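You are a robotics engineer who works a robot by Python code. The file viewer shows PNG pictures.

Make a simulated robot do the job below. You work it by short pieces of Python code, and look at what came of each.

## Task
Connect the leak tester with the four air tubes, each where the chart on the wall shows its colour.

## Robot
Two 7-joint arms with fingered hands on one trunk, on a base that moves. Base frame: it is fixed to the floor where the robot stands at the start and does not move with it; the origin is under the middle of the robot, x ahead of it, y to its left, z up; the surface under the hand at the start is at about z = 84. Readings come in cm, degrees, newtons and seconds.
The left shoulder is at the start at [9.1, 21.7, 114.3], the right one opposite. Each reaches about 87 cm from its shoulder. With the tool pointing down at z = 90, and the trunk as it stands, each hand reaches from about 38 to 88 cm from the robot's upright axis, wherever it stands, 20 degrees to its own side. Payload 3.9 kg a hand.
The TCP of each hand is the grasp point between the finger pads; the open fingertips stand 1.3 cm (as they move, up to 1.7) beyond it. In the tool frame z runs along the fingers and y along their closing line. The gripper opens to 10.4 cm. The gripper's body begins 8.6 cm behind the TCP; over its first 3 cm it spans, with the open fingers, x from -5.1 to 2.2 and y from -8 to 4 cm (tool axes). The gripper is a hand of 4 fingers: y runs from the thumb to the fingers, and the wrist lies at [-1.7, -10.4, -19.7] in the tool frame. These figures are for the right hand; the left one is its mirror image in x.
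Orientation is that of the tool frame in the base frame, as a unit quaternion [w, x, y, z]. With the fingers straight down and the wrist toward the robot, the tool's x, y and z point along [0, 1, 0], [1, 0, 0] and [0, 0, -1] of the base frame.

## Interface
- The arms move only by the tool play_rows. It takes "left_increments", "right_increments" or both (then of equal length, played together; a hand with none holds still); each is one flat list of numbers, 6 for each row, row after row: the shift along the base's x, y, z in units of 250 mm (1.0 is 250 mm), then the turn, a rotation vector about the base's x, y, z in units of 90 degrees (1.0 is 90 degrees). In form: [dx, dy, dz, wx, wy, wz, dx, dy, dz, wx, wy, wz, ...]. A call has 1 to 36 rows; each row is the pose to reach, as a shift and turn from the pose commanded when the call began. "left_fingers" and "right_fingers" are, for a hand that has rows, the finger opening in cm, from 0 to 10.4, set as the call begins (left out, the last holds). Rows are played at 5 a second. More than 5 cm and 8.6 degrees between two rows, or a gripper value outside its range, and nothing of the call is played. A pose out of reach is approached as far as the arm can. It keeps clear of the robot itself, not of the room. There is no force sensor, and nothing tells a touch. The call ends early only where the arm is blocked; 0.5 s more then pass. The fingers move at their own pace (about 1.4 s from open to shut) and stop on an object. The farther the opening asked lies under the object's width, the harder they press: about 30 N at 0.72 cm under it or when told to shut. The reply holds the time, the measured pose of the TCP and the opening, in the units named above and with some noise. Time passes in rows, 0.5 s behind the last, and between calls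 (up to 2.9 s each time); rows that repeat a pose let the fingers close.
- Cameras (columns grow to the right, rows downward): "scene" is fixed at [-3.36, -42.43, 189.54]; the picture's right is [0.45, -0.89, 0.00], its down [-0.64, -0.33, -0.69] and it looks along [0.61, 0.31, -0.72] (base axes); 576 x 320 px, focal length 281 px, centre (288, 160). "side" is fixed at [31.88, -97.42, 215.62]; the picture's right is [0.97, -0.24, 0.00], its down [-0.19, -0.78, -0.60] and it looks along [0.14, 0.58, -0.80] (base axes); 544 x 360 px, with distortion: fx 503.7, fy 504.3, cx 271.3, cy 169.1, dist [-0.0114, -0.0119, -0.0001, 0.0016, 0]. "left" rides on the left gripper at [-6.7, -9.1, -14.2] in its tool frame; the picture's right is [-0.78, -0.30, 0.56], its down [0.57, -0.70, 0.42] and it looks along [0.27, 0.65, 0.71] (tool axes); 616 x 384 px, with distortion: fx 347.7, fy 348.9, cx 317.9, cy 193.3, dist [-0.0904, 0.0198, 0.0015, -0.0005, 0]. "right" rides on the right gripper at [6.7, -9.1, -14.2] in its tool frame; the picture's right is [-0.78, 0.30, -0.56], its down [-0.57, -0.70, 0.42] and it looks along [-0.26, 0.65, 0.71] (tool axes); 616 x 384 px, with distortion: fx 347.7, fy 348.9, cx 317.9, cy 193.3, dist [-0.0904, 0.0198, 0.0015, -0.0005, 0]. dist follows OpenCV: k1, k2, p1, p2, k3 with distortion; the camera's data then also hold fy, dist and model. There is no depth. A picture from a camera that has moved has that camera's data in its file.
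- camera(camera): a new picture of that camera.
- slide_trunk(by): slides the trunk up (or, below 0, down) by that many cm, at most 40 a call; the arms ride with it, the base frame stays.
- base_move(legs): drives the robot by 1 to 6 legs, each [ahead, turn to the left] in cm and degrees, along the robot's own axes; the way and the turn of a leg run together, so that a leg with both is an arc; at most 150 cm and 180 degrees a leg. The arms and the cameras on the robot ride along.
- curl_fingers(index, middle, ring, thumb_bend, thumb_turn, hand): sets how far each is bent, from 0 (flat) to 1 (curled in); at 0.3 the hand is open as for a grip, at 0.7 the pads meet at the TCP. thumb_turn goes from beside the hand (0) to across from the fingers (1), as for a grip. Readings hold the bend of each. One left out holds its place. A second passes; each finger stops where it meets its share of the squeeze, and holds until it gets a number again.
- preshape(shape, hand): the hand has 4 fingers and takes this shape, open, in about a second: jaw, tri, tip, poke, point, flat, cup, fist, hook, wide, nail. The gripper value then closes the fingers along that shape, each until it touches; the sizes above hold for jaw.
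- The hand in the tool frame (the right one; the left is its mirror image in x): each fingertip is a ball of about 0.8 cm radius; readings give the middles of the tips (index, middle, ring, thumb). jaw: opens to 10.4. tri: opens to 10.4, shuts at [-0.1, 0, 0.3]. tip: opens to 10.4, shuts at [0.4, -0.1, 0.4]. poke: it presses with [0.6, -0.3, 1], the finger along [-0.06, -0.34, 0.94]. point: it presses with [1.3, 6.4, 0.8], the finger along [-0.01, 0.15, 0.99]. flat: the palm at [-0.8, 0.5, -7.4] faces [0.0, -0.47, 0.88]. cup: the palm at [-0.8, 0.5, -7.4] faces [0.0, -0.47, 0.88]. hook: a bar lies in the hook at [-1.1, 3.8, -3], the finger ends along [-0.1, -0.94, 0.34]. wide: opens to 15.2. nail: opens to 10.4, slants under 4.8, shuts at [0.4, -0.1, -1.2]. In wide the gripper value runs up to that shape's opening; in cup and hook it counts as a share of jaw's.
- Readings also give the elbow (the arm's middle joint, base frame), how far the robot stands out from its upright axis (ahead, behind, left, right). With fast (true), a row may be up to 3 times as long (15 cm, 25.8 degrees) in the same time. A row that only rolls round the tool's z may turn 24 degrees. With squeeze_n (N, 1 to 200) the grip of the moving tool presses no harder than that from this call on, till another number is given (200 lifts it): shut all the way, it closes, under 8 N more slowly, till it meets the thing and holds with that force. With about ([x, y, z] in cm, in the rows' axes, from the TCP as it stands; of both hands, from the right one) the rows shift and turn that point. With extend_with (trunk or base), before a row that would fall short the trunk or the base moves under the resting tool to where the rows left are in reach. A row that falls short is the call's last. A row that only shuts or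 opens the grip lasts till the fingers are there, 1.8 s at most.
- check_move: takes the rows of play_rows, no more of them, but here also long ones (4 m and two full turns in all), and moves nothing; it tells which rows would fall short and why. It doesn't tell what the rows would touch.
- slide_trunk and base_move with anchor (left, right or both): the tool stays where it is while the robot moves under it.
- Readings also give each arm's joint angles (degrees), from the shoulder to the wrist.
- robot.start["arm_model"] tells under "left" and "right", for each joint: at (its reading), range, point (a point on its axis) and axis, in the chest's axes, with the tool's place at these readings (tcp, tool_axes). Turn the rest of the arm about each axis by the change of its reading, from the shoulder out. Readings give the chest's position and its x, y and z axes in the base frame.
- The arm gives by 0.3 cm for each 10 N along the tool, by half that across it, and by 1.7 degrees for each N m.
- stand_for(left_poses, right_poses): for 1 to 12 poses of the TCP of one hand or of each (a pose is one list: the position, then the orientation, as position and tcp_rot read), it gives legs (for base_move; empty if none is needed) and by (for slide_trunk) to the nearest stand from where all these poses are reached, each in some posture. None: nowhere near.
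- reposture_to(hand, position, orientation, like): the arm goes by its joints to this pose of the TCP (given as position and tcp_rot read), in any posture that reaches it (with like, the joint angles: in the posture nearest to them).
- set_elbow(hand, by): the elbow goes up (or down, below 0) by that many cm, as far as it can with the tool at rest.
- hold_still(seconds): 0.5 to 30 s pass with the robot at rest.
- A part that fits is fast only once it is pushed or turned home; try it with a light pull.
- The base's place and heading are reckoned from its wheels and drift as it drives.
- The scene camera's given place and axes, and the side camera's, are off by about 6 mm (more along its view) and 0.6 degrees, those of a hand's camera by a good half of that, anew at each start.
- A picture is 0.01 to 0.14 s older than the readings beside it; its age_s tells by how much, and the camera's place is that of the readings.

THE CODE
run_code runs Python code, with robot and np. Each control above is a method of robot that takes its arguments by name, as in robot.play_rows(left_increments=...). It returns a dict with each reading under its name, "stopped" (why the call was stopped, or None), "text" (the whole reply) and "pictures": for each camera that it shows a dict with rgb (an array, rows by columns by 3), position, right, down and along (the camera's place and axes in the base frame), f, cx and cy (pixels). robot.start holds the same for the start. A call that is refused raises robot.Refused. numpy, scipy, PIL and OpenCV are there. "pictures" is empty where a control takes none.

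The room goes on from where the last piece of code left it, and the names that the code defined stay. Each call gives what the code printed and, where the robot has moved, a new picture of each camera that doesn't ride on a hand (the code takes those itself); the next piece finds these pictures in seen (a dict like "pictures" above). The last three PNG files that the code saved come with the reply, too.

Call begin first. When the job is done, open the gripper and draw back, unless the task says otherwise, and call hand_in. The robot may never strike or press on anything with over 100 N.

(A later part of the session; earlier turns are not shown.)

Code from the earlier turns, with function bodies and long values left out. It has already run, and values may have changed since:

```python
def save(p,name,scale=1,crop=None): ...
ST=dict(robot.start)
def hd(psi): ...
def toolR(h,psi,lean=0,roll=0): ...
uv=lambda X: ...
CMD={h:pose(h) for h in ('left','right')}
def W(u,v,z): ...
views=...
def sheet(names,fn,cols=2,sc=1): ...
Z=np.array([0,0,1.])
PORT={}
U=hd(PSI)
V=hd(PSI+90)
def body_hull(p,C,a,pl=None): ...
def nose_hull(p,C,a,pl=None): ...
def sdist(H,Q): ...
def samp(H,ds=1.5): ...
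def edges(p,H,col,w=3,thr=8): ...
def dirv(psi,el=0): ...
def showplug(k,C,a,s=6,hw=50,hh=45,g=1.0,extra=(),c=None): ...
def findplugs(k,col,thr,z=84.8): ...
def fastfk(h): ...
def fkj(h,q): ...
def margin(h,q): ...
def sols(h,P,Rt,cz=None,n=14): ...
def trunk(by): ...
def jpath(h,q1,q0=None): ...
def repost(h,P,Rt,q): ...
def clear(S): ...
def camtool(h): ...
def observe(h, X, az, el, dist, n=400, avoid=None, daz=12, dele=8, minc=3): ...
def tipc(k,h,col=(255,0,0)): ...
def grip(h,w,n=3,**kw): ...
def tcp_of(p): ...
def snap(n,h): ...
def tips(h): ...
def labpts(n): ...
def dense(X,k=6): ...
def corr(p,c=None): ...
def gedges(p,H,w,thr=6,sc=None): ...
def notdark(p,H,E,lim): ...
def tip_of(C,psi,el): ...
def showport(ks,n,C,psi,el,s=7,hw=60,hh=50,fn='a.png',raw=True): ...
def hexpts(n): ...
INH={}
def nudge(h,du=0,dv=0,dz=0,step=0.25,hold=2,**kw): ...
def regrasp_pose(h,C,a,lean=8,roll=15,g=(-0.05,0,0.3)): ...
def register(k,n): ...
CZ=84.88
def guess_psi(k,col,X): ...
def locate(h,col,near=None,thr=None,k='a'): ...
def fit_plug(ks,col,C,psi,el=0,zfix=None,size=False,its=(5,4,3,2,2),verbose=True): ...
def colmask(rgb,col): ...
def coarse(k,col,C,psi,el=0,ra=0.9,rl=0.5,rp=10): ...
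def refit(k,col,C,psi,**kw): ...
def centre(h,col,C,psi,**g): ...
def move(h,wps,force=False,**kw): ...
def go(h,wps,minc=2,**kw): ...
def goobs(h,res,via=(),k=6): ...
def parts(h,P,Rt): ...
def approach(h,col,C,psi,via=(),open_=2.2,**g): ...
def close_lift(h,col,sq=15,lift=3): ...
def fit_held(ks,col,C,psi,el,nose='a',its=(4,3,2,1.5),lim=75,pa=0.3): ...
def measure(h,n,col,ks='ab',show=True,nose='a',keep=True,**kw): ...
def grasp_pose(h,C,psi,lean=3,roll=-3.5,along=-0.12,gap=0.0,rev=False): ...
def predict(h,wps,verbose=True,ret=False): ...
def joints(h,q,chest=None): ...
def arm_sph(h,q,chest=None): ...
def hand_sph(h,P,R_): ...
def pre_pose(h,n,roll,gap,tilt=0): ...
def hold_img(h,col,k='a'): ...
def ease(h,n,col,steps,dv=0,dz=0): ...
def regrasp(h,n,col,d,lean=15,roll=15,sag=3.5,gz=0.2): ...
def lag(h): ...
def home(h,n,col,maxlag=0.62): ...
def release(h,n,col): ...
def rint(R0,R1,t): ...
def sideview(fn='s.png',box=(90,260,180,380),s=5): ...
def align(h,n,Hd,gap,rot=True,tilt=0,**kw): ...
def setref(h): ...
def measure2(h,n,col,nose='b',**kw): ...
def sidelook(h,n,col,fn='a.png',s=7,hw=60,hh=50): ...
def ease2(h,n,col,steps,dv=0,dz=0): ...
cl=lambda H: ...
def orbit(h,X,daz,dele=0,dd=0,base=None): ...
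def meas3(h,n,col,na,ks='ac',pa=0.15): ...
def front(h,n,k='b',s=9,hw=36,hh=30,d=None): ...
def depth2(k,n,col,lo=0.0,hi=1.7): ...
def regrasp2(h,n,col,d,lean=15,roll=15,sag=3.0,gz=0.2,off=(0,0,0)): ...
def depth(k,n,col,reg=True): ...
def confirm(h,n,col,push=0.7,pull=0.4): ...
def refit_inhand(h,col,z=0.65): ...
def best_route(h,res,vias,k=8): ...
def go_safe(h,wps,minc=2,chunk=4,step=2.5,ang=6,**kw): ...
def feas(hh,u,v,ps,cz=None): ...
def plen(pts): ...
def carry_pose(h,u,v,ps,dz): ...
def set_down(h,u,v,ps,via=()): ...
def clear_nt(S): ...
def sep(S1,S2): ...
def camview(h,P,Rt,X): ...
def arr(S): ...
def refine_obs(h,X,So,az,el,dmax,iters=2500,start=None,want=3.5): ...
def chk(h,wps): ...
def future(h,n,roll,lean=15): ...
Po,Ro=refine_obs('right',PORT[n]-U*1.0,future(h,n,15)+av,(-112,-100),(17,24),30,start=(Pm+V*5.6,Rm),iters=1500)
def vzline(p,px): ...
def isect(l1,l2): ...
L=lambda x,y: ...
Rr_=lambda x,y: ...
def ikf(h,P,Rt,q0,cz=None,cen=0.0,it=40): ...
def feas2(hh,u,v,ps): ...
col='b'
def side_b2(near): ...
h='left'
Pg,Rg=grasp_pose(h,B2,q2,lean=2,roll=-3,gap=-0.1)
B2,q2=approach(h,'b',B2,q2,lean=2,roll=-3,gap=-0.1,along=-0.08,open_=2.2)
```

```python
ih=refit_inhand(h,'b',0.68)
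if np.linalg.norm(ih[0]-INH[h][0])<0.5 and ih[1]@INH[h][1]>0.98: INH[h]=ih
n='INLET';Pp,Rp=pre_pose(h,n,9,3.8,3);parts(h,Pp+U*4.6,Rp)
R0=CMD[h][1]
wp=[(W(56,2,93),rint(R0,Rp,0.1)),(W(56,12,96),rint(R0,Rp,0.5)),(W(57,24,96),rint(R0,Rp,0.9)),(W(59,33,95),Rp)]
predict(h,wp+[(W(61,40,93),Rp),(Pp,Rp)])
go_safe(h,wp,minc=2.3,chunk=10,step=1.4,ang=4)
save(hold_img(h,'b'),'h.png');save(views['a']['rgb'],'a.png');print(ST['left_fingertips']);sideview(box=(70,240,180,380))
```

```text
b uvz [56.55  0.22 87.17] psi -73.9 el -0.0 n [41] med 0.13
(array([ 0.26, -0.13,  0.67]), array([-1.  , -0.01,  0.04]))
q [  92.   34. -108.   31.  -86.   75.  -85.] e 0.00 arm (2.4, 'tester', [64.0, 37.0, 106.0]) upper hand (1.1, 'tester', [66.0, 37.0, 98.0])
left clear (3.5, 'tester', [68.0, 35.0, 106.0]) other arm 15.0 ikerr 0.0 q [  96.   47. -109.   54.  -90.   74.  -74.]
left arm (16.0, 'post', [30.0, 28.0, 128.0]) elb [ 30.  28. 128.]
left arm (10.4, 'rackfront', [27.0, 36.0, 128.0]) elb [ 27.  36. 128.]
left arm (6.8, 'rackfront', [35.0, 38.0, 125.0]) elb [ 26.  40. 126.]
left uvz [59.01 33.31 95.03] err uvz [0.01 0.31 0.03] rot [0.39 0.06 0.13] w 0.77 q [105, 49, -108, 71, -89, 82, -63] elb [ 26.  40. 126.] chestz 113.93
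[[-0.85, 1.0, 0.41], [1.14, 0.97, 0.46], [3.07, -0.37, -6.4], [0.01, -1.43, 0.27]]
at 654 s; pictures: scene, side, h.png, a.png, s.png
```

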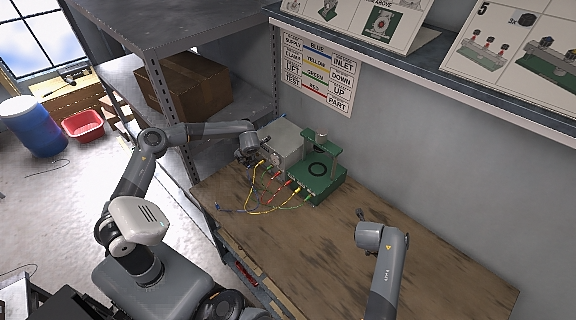

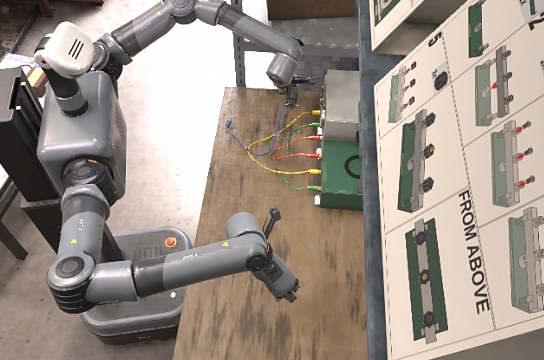

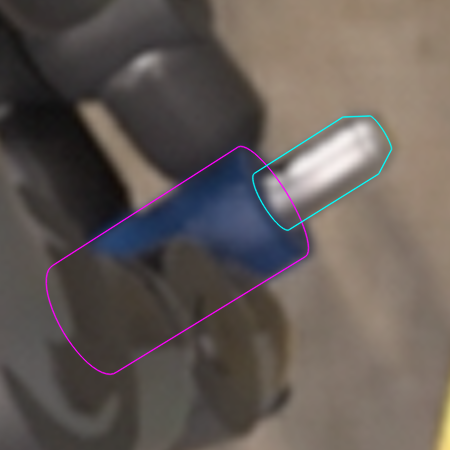

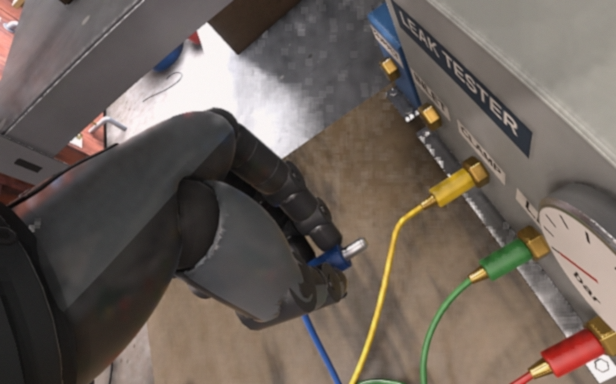

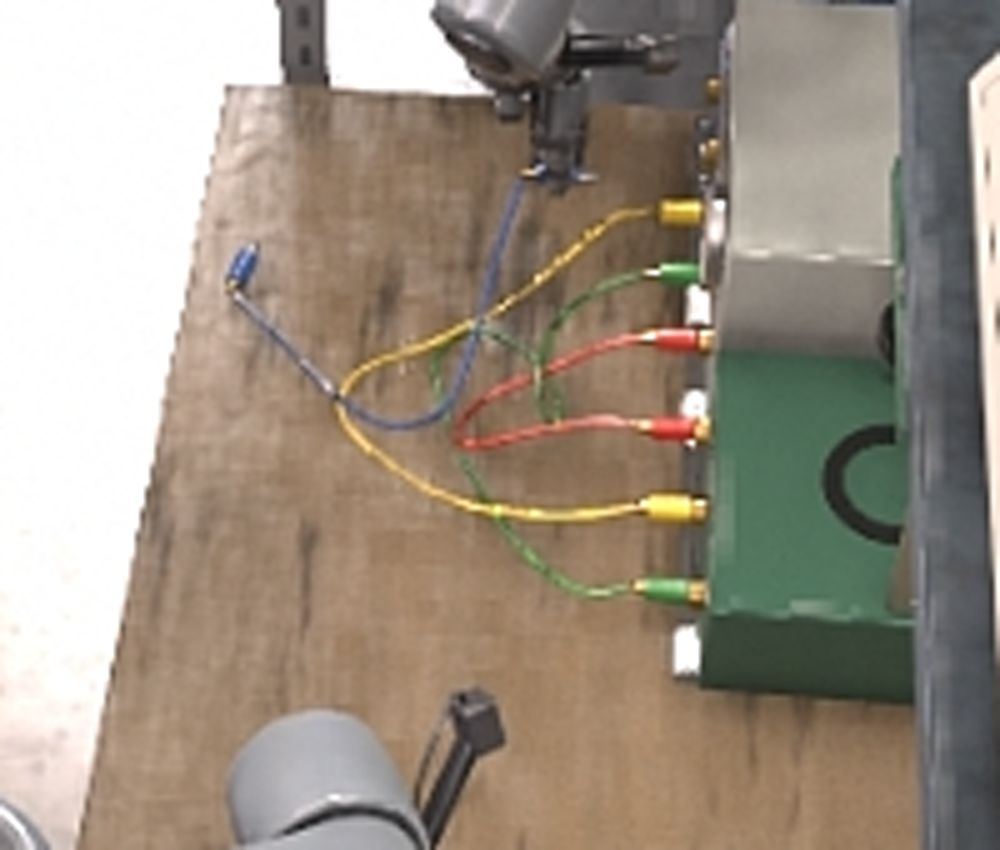

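```python
B1=side_b2(W(38,31,CZ))
for uu,vv,zz in ((61,33,99),(63,34,102),(64,35,105)):
    go(h,[(W(uu,vv,zz),Rp)],step=1.0,hold=2);B1=side_b2(B1)
    if uv(B1)[0]>42: break
save(hold_img(h,'b'),'h.png');sideview(box=(70,240,180,380))
```

```text
b2 [36.4  32.87 84.88]
left clear (6.7, 'tester', [62.0, 37.0, 101.0]) other arm 42.7 ikerr 0.0 q [ 107.   47. -107.   63.  -87.   86.  -68.]
left uvz [60.89 33.41 99.16] err uvz [-0.11  0.41  0.16] rot [0.39 0.06 0.13] w 0.77 q [107, 47, -107, 64, -87, 86, -68] elb [ 26.  38. 127.] chestz 113.93
b2 [36.34 33.33 84.88]
left clear (5.3, 'tester', [63.0, 34.0, 102.0]) other arm 43.3 ikerr 0.0 q [ 108.   44. -106.   55.  -86.   88.  -74.]
left uvz [ 62.92  34.38 102.03] err uvz [-0.08  0.38  0.03] rot [0.39 0.06 0.13] w 0.77 q [108, 44, -106, 55, -86, 88, -74] elb [ 27.  37. 127.] chestz 113.93
b2 [38.19 32.56 84.88]
left clear (5.3, 'tester', [63.0, 35.0, 104.0]) other arm 43.8 ikerr 0.0 q [ 109.   43. -105.   49.  -85.   90.  -79.]
left uvz [ 63.9   35.3  104.98] err uvz [-0.1   0.3  -0.02] rot [0.39 0.06 0.13] w 0.77 q [109, 43, -105, 49, -86, 90, -79] elb [ 27.  36. 127.] chestz 113.93
b2 [42.09 31.97 84.88]
at 658 s; pictures: scene, side, h.png, s.png
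```

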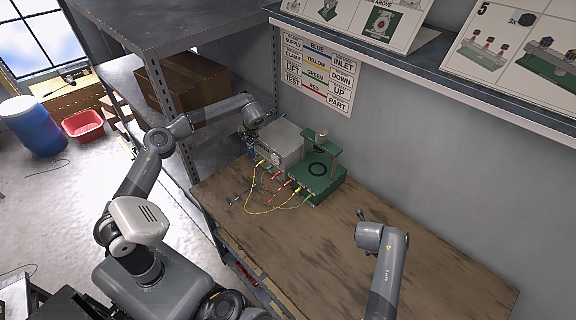

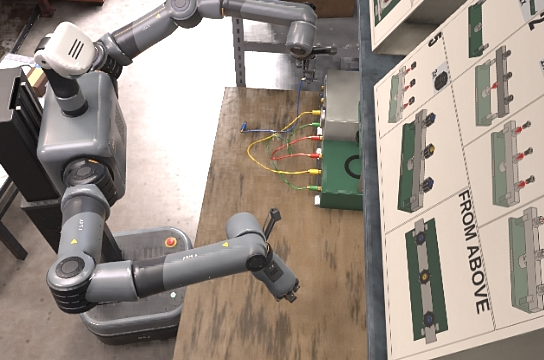

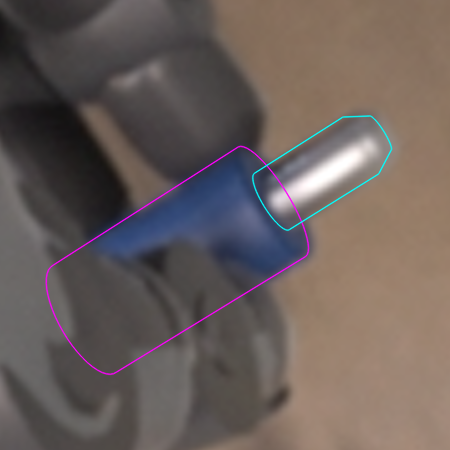

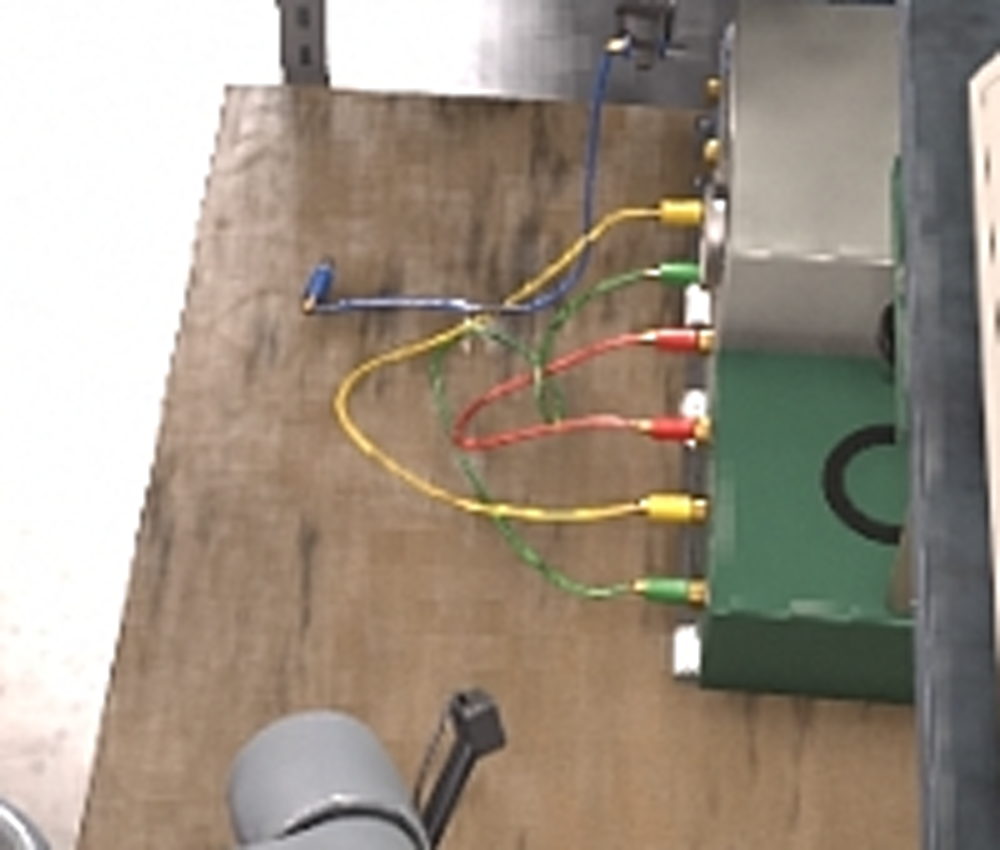

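```python
for wp in ([(W(63.5,38,101),Rp)],[(W(63,40.5,97),Rp)],[(W(62.6,41,93),Rp)],[(Pp-W(-0.15,0.3,0),Rp)]):
    go(h,wp,step=1.0,hold=2);B1=side_b2(B1)
    if uv(B1)[0]<38: print('too near');break
save(hold_img(h,'b'),'h.png');save(views['a']['rgb'],'a.png');sideview(box=(70,240,180,380))
```

```text
left clear (4.6, 'tester', [63.0, 38.0, 101.0]) other arm 44.1 ikerr 0.0 q [ 105.   46. -106.   52.  -87.   86.  -79.]
left uvz [ 63.35  38.25 100.98] err uvz [-0.15  0.25 -0.02] rot [0.39 0.06 0.13] w 0.77 q [105, 46, -106, 52, -87, 86, -78] elb [ 26.  38. 126.] chestz 113.93
b2 [42.09 31.97 84.88]
left clear (4.3, 'post', [38.0, 41.0, 124.0]) other arm 44.6 ikerr 0.0 q [ 102.   48. -107.   53.  -88.   81.  -78.]
left uvz [62.96 40.82 97.12] err uvz [-0.04  0.32  0.12] rot [0.39 0.06 0.13] w 0.77 q [102, 48, -107, 53, -89, 81, -78] elb [ 27.  39. 125.] chestz 113.93
b2 [42.09 31.97 84.88]
left clear (3.8, 'post', [38.0, 41.0, 122.0]) other arm 44.9 ikerr 0.0 q [  98.   48. -107.   54.  -89.   78.  -76.]
left uvz [62.47 41.33 93.03] err uvz [-0.13  0.33  0.03] rot [0.39 0.06 0.13] w 0.77 q [98, 48, -107, 54, -90, 78, -76] elb [ 26.  40. 123.] chestz 113.93
b2 [42.43 32.   84.88]
left clear (3.4, 'tester', [68.0, 34.0, 106.0]) other arm 45.0 ikerr 0.0 q [  95.   46. -108.   54.  -90.   75.  -74.]
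left uvz [62.31 41.24 89.72] err uvz [-0.18  0.28  0.12] rot [0.39 0.06 0.13] w 0.78 q [96, 46, -110, 54, -89, 74, -74] elb [ 27.  40. 122.] chestz 113.94
b2 [42.49 31.54 84.88]
at 664 s; pictures: scene, side, h.png, a.png, s.png
```

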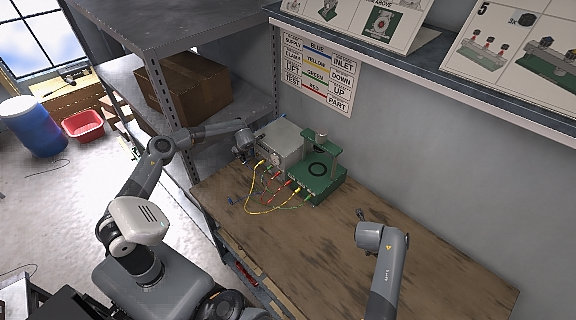

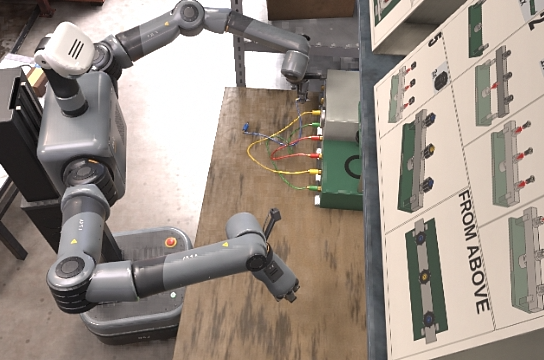

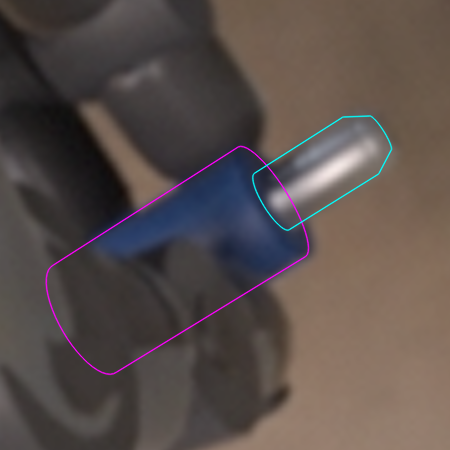

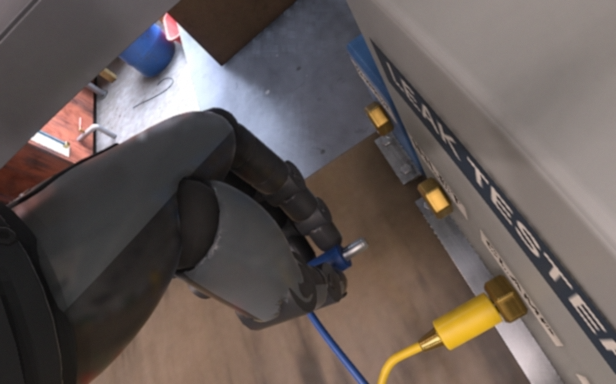

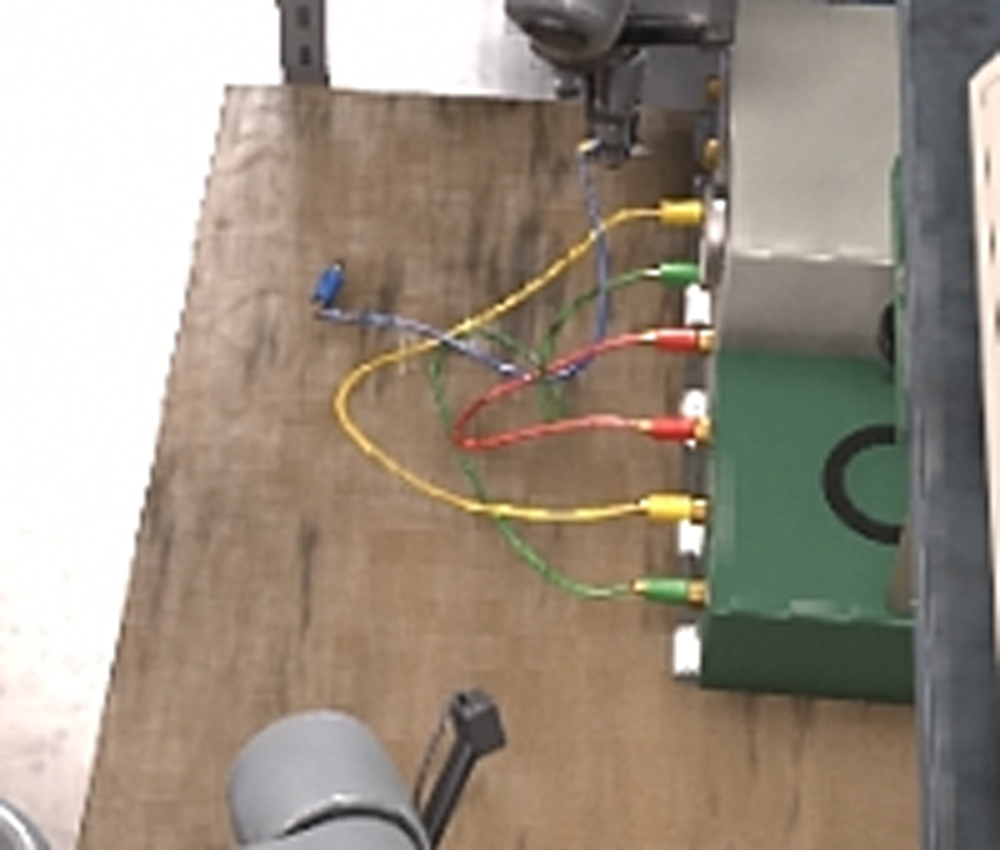

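```python
av=[(W(58,26,88),3),(W(55,20,86),4),(W(50,15,86),3),(W(64,24,89),2.5),(W(64,17,89),2.5),(W(64,30,89),2.5),(W(64,10,89),2.5),(W(57,33,88),2.5),(W(64,35,89),2.5),(W(60,38,88),2)]
PoC,RoC=Po,Ro
Po,Ro=refine_obs('right',PORT[n]-U*1.0,future(h,n,9)+av,(-112,-100),(17,24),31,start=(PoC+V*5.6,RoC),iters=1500)
R0=CMD['right'][1];wp=[(W(57,-10,102),rint(R0,Ro,0.25)),(W(55,8,102),rint(R0,Ro,0.6)),(Po+W(0,-6,4),rint(R0,Ro,0.95)),(Po,Ro)];go('right',wp,hold=3)
Hd=measure(h,n,col,nose='ab',its=(5,4,3,2,1.5),pa=0.1,show=False);showport('ab',n,*Hd,s=6,hw=70,hh=58);sheet(['a','b'],'sheet.png')
```

```text
cost 2.01 [54. 36. 94.] (5.8, np.float64(3.5), array([ 71., 301.]), -112, 17, 25, array([ 78.,  27., -89.,  71., -29.,  23., -11.]))
right clear (5.8, 'table', [50.0, 34.0, 91.0]) other arm 4.1 ikerr 0.0 q [ 77.  27. -87.  70. -32.  24.  -9.]
right uvz [53.75 36.5  93.98] err uvz [-0.06  0.13 -0.12] rot [-0.34  0.08 -0.18] w 2.12 q [79, 27, -89, 71, -29, 23, -11] elb [ 42. -16. 111.] chestz 113.71
reg a INLET graz 6 px [ 1.32 -1.39] off uvz [-0.09 -0.02 -0.01] n [54] med 0.54
reg b INLET graz 26 px [-2.33  3.27] off uvz [-0.15  0.03 -0.13] n [74, 87] med 0.27
held uvz [62.2  40.99 89.02] yaw -0.9 el 3.4 n [(20, 34), (4, 0)] med 0.13
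TIP-PORT [-3.74 -0.07  0.1 ] in tool [ 0.24 -0.12  0.72] [-1.   -0.02  0.03] tcp(cam)-cmd [-0.02  0.28  0.14]
at 670 s; pictures: scene, side, a.png, sheet.png
```

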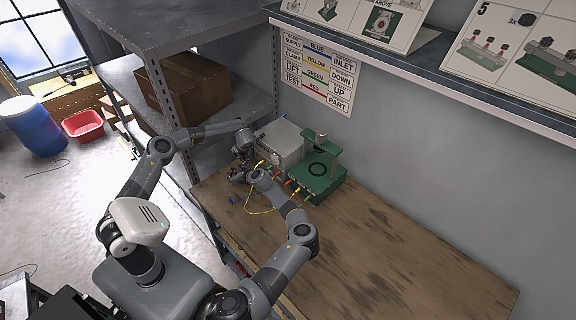

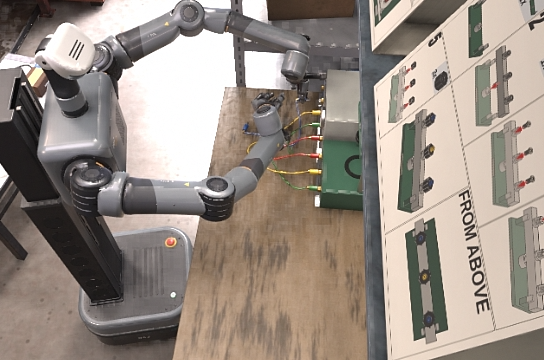

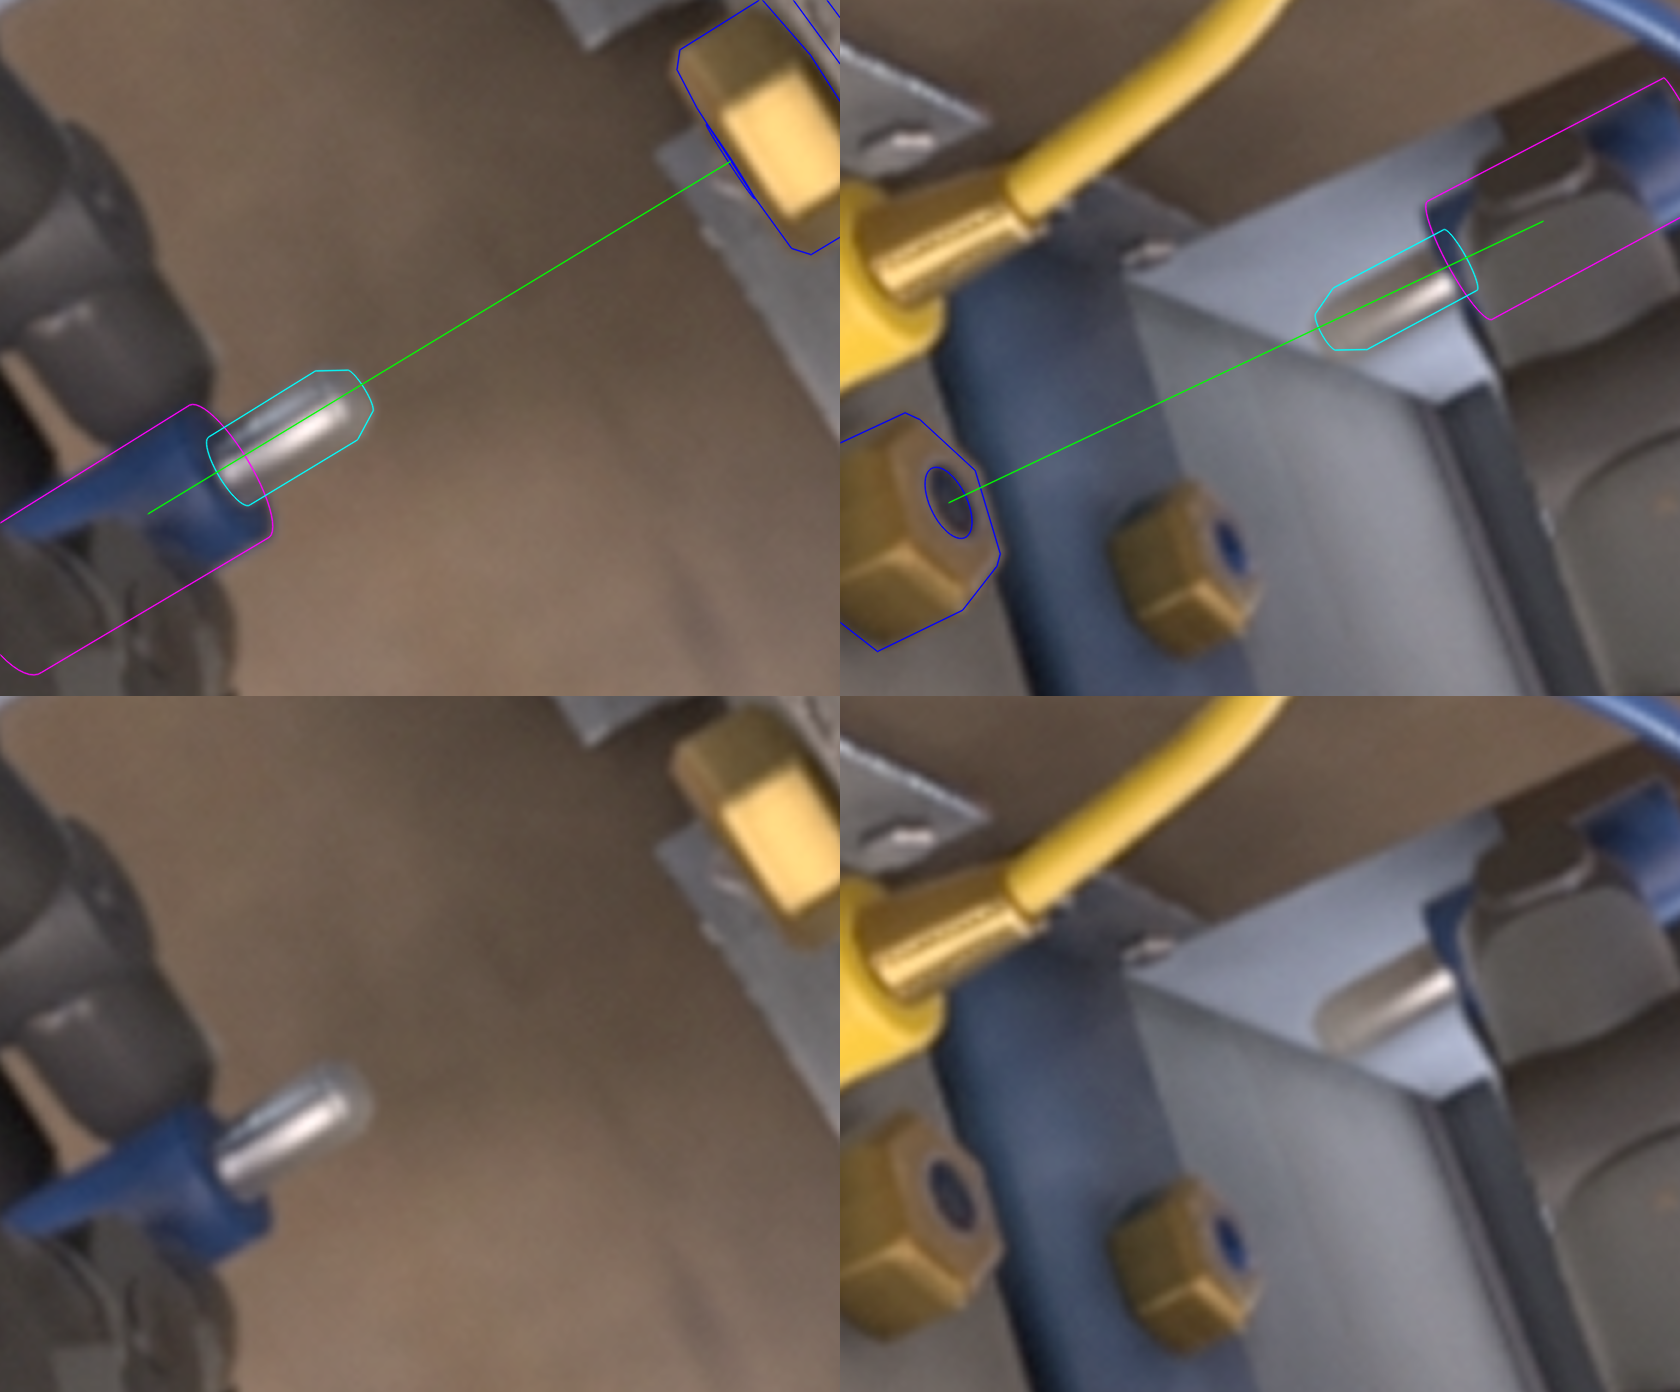

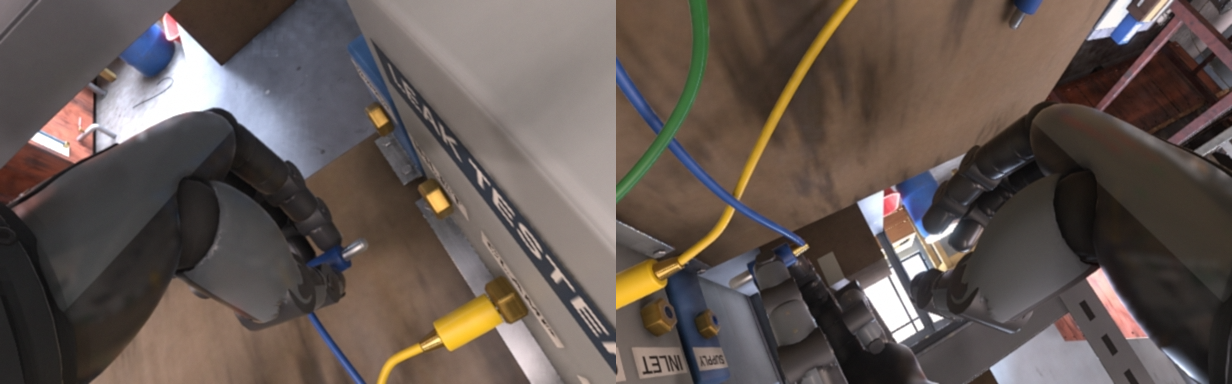

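```python
align(h,n,Hd,2.4,tilt=3);parts(h,CMD[h][0]+U*3.2,CMD[h][1])
Hd=measure(h,n,col,nose='ab',its=(3,2,1.5),pa=0.15,lim=40)
```

```text
left uvz [63.63 41.26 89.62] err uvz [-0.2   0.27  0.1 ] rot [ 0.25 -0.07  0.02] w 0.82 q [95, 43, -109, 48, -88, 75, -77] elb [ 28.  38. 120.] chestz 113.72
q [  92.   33. -107.   29.  -86.   77.  -85.] e 0.00 arm (2.1, 'tester', [64.0, 36.0, 106.0]) upper hand (0.9, 'tester', [66.0, 37.0, 98.0])
reg a INLET graz 1 px [ 0.36 -0.74] off uvz [-0.04 -0.02 -0.01] n [74] med 0.36
reg b INLET graz 26 px [-2.32  3.1 ] off uvz [-0.15  0.03 -0.12] n [67, 88] med 0.30
held uvz [63.6  40.87 89.01] yaw 2.1 el 0.3 n [(22, 36), (32, 3)] med 0.21
TIP-PORT [-2.33 -0.06 -0.05] in tool [ 0.14 -0.28  0.47] [-1.    0.02  0.07] tcp(cam)-cmd [-0.1   0.25 -0.07]
at 671 s; pictures: scene, side, a.png
```

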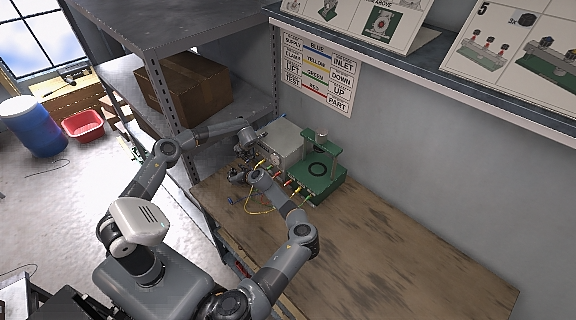

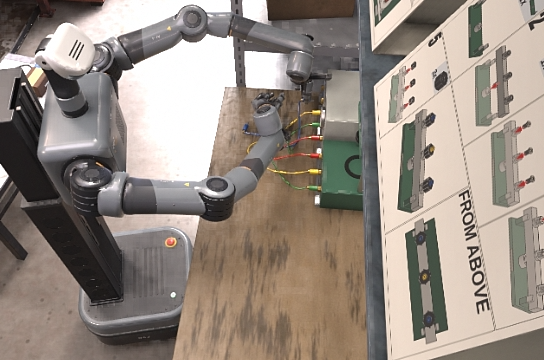

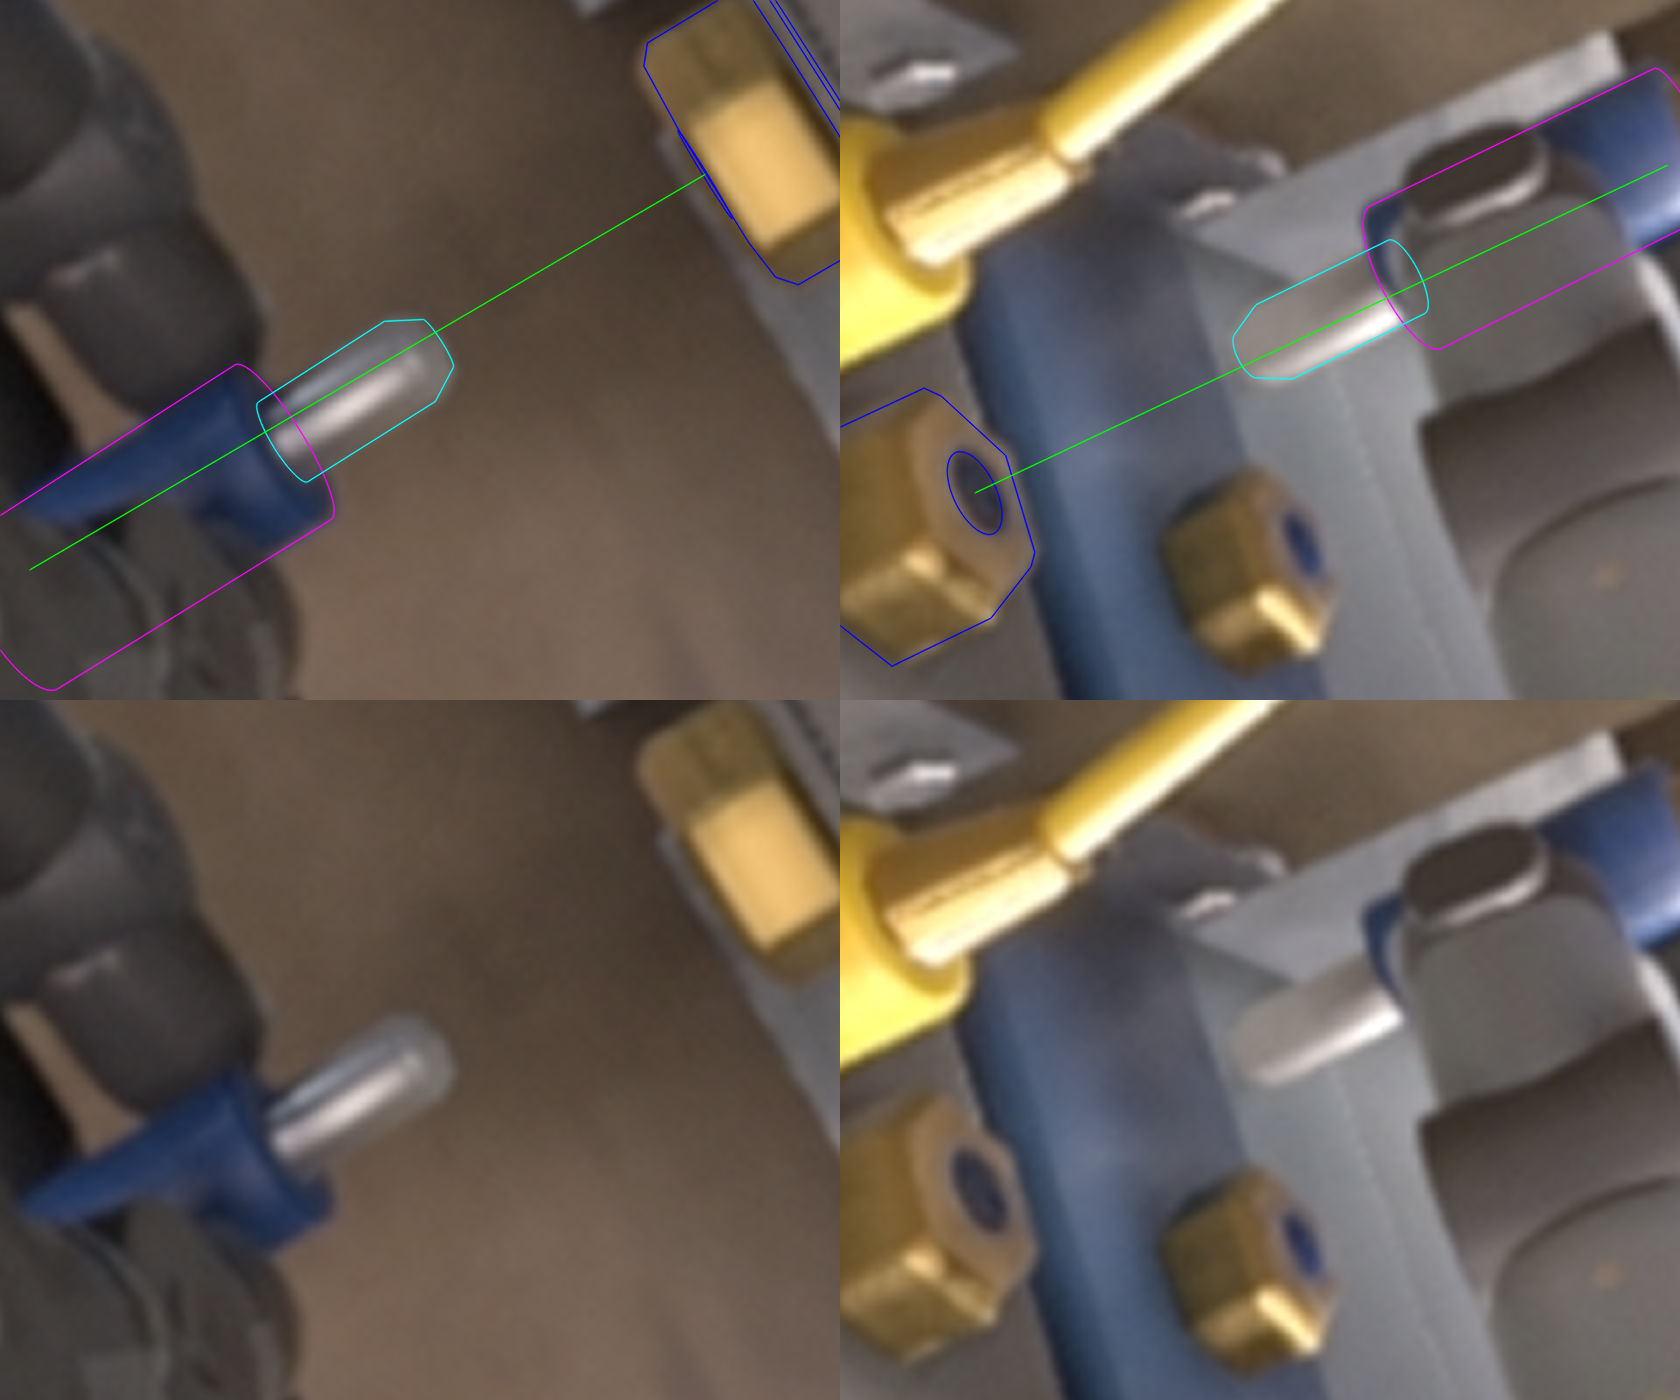

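```python
out=[]
nudge(h,1.8,0.04,0.07,step=0.4,hold=3);out.append(front(h,n,d=-0.5,hw=44,s=7))
nudge(h,0.55,step=0.15,hold=2);out.append(front(h,n,d=0.05,hw=44,s=7));print(ST[h+'_fingertips'])
nudge(h,0.3,step=0.15,hold=2);out.append(front(h,n,d=0.3,hw=44,s=7));print(ST[h+'_fingertips'],lag(h));depth2('b',n,col,-0.3,1)
save(np.hstack(out),'a.png')
```

```text
left uvz [65.43 41.4  89.76] err uvz [-0.2   0.37  0.17] rot [ 0.25 -0.07  0.02] w 0.85 q [94, 38, -108, 39, -87, 76, -81] elb [ 29.  37. 119.] chestz 113.72
reg b INLET graz 26 px [-2.51  3.11] off uvz [-0.16  0.03 -0.12] n [68, 84] med 0.23
left uvz [65.92 41.24 89.59] err uvz [-0.26  0.21 -0.  ] rot [ 0.25 -0.07  0.02] w 0.71 q [93, 36, -108, 36, -87, 76, -82] elb [ 29.  36. 119.] chestz 113.72
reg b INLET graz 26 px [-2.29  3.08] off uvz [-0.15  0.03 -0.12] n [66, 90] med 0.30
[[-0.85, 1.0, 0.41], [1.14, 1.12, 0.42], [3.07, -0.37, -6.4], [0.09, -1.4, 0.34]]
left uvz [66.24 41.26 89.63] err uvz [-0.24  0.23  0.04] rot [ 0.25 -0.07  0.02] w 0.7 q [93, 35, -108, 34, -87, 76, -83] elb [ 30.  35. 118.] chestz 113.72
reg b INLET graz 26 px [-2.36  3.2 ] off uvz [-0.15  0.03 -0.12] n [63, 90] med 0.32
[[-0.85, 1.0, 0.41], [1.14, 1.12, 0.42], [3.07, -0.37, -6.4], [0.09, -1.4, 0.34]] -0.20368991567546071
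DEPTH front 0.92 (6) rear 0.48 (40) both 0.48
at 675 s; pictures: scene, side, a.png
```

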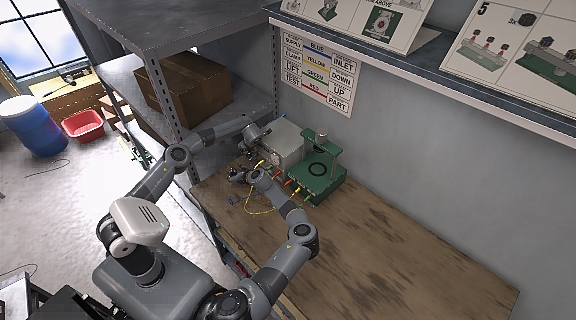

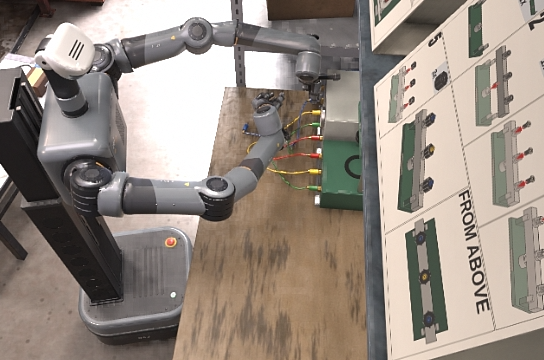

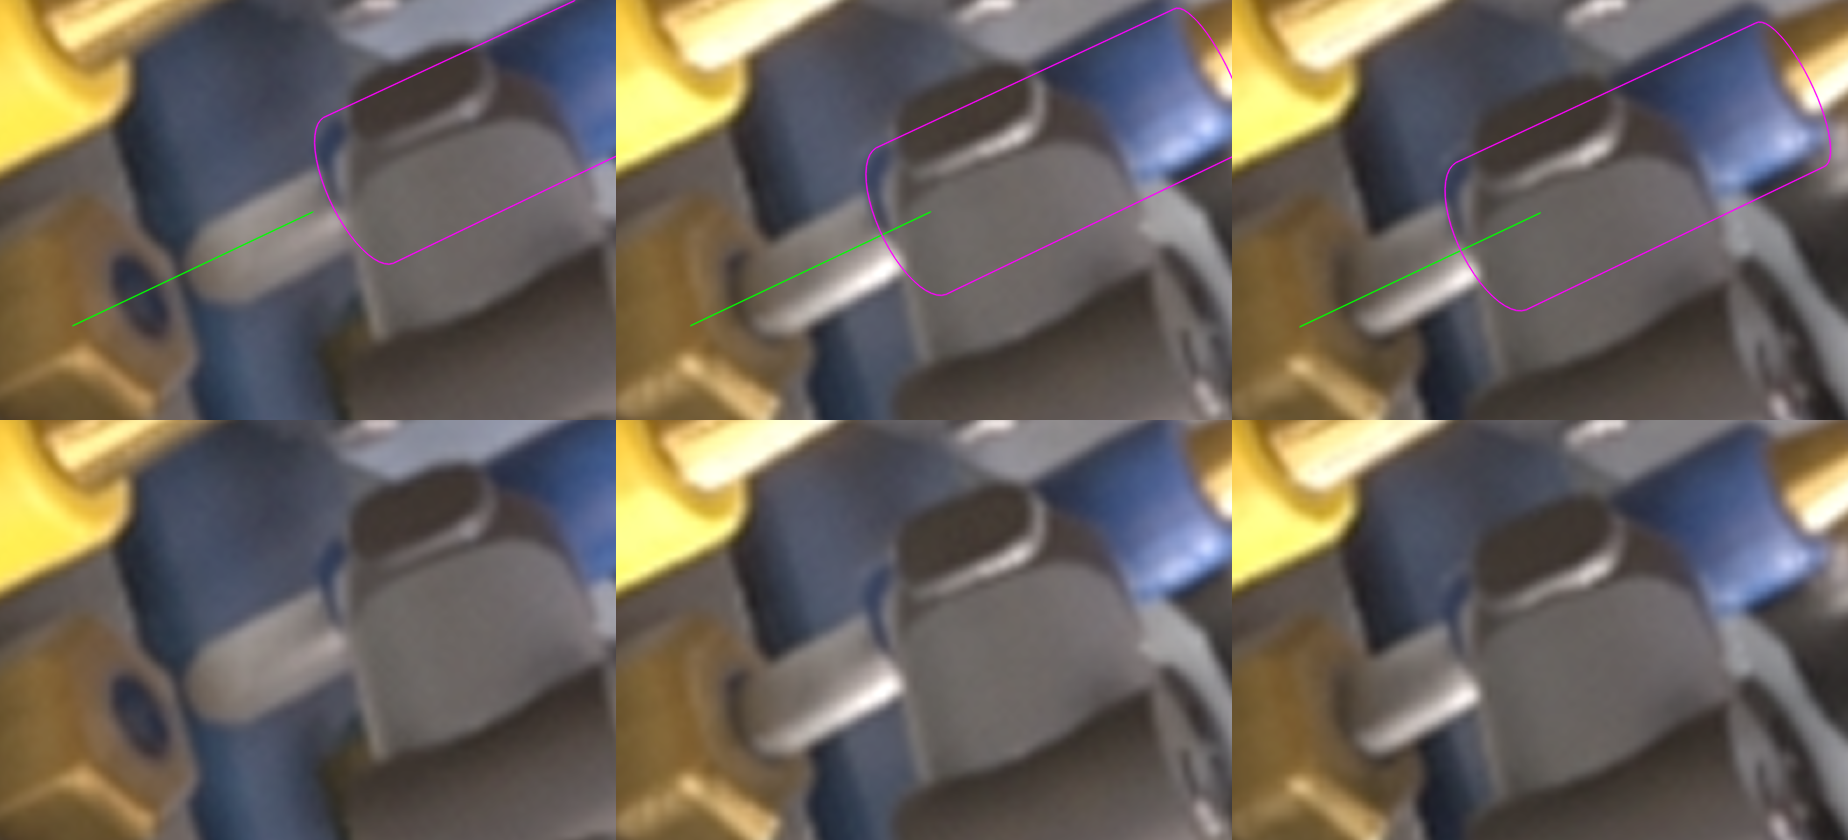

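```python
out=[]
for i,du in enumerate((0.2,0.2,0.18)):
    nudge(h,du,step=0.12,hold=2);v=front(h,n,d=0.42+0.15*i,hw=44,s=7);d=depth2('b',n,col,0.2,1.2)-0.2;out.append(v);print(ST[h+'_fingertips'],lag(h))
    if d>0.7: break
save(np.hstack(out),'a.png')
```

```text
left uvz [66.41 41.27 89.56] err uvz [-0.28  0.24 -0.03] rot [ 0.25 -0.07  0.02] w 0.82 q [93, 35, -107, 33, -87, 76, -83] elb [ 30.  36. 118.] chestz 113.77
reg b INLET graz 26 px [-0.37  0.95] off uvz [-0.03  0.   -0.04] n [68, 92] med 0.19
DEPTH front 0.94 (6) rear 0.60 (45) both 0.60
[[-0.85, 1.0, 0.41], [1.06, 1.01, 0.31], [3.07, -0.37, -6.4], [0.02, -1.36, 0.26]] -0.24519304033594036
left uvz [66.68 41.26 89.68] err uvz [-0.2   0.23  0.09] rot [ 0.25 -0.07  0.02] w 0.82 q [92, 34, -107, 32, -87, 76, -84] elb [ 30.  35. 118.] chestz 113.76
reg b INLET graz 26 px [-0.69  0.97] off uvz [-0.05  0.01 -0.04] n [59, 92] med 0.18
DEPTH front 1.18 (5) rear 0.82 (37) both 0.84
[[-0.85, 1.0, 0.41], [1.06, 1.01, 0.31], [3.07, -0.37, -6.4], [0.1, -1.35, 0.34]] -0.15200985343813644
left uvz [66.82 41.3  89.72] err uvz [-0.25  0.27  0.13] rot [ 0.25 -0.07  0.02] w 0.82 q [92, 34, -107, 31, -86, 76, -84] elb [ 30.  35. 118.] chestz 113.77
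reg b INLET graz 26 px [-0.49  0.87] off uvz [-0.04  0.   -0.04] n [66, 88] med 0.21
DEPTH front 1.18 (5) rear 0.98 (39) both 0.98
[[-0.85, 1.0, 0.41], [1.06, 1.01, 0.31], [3.07, -0.37, -6.4], [-0.04, -1.43, 0.22]] -0.23206201763021694
at 678 s; pictures: scene, side, a.png
```

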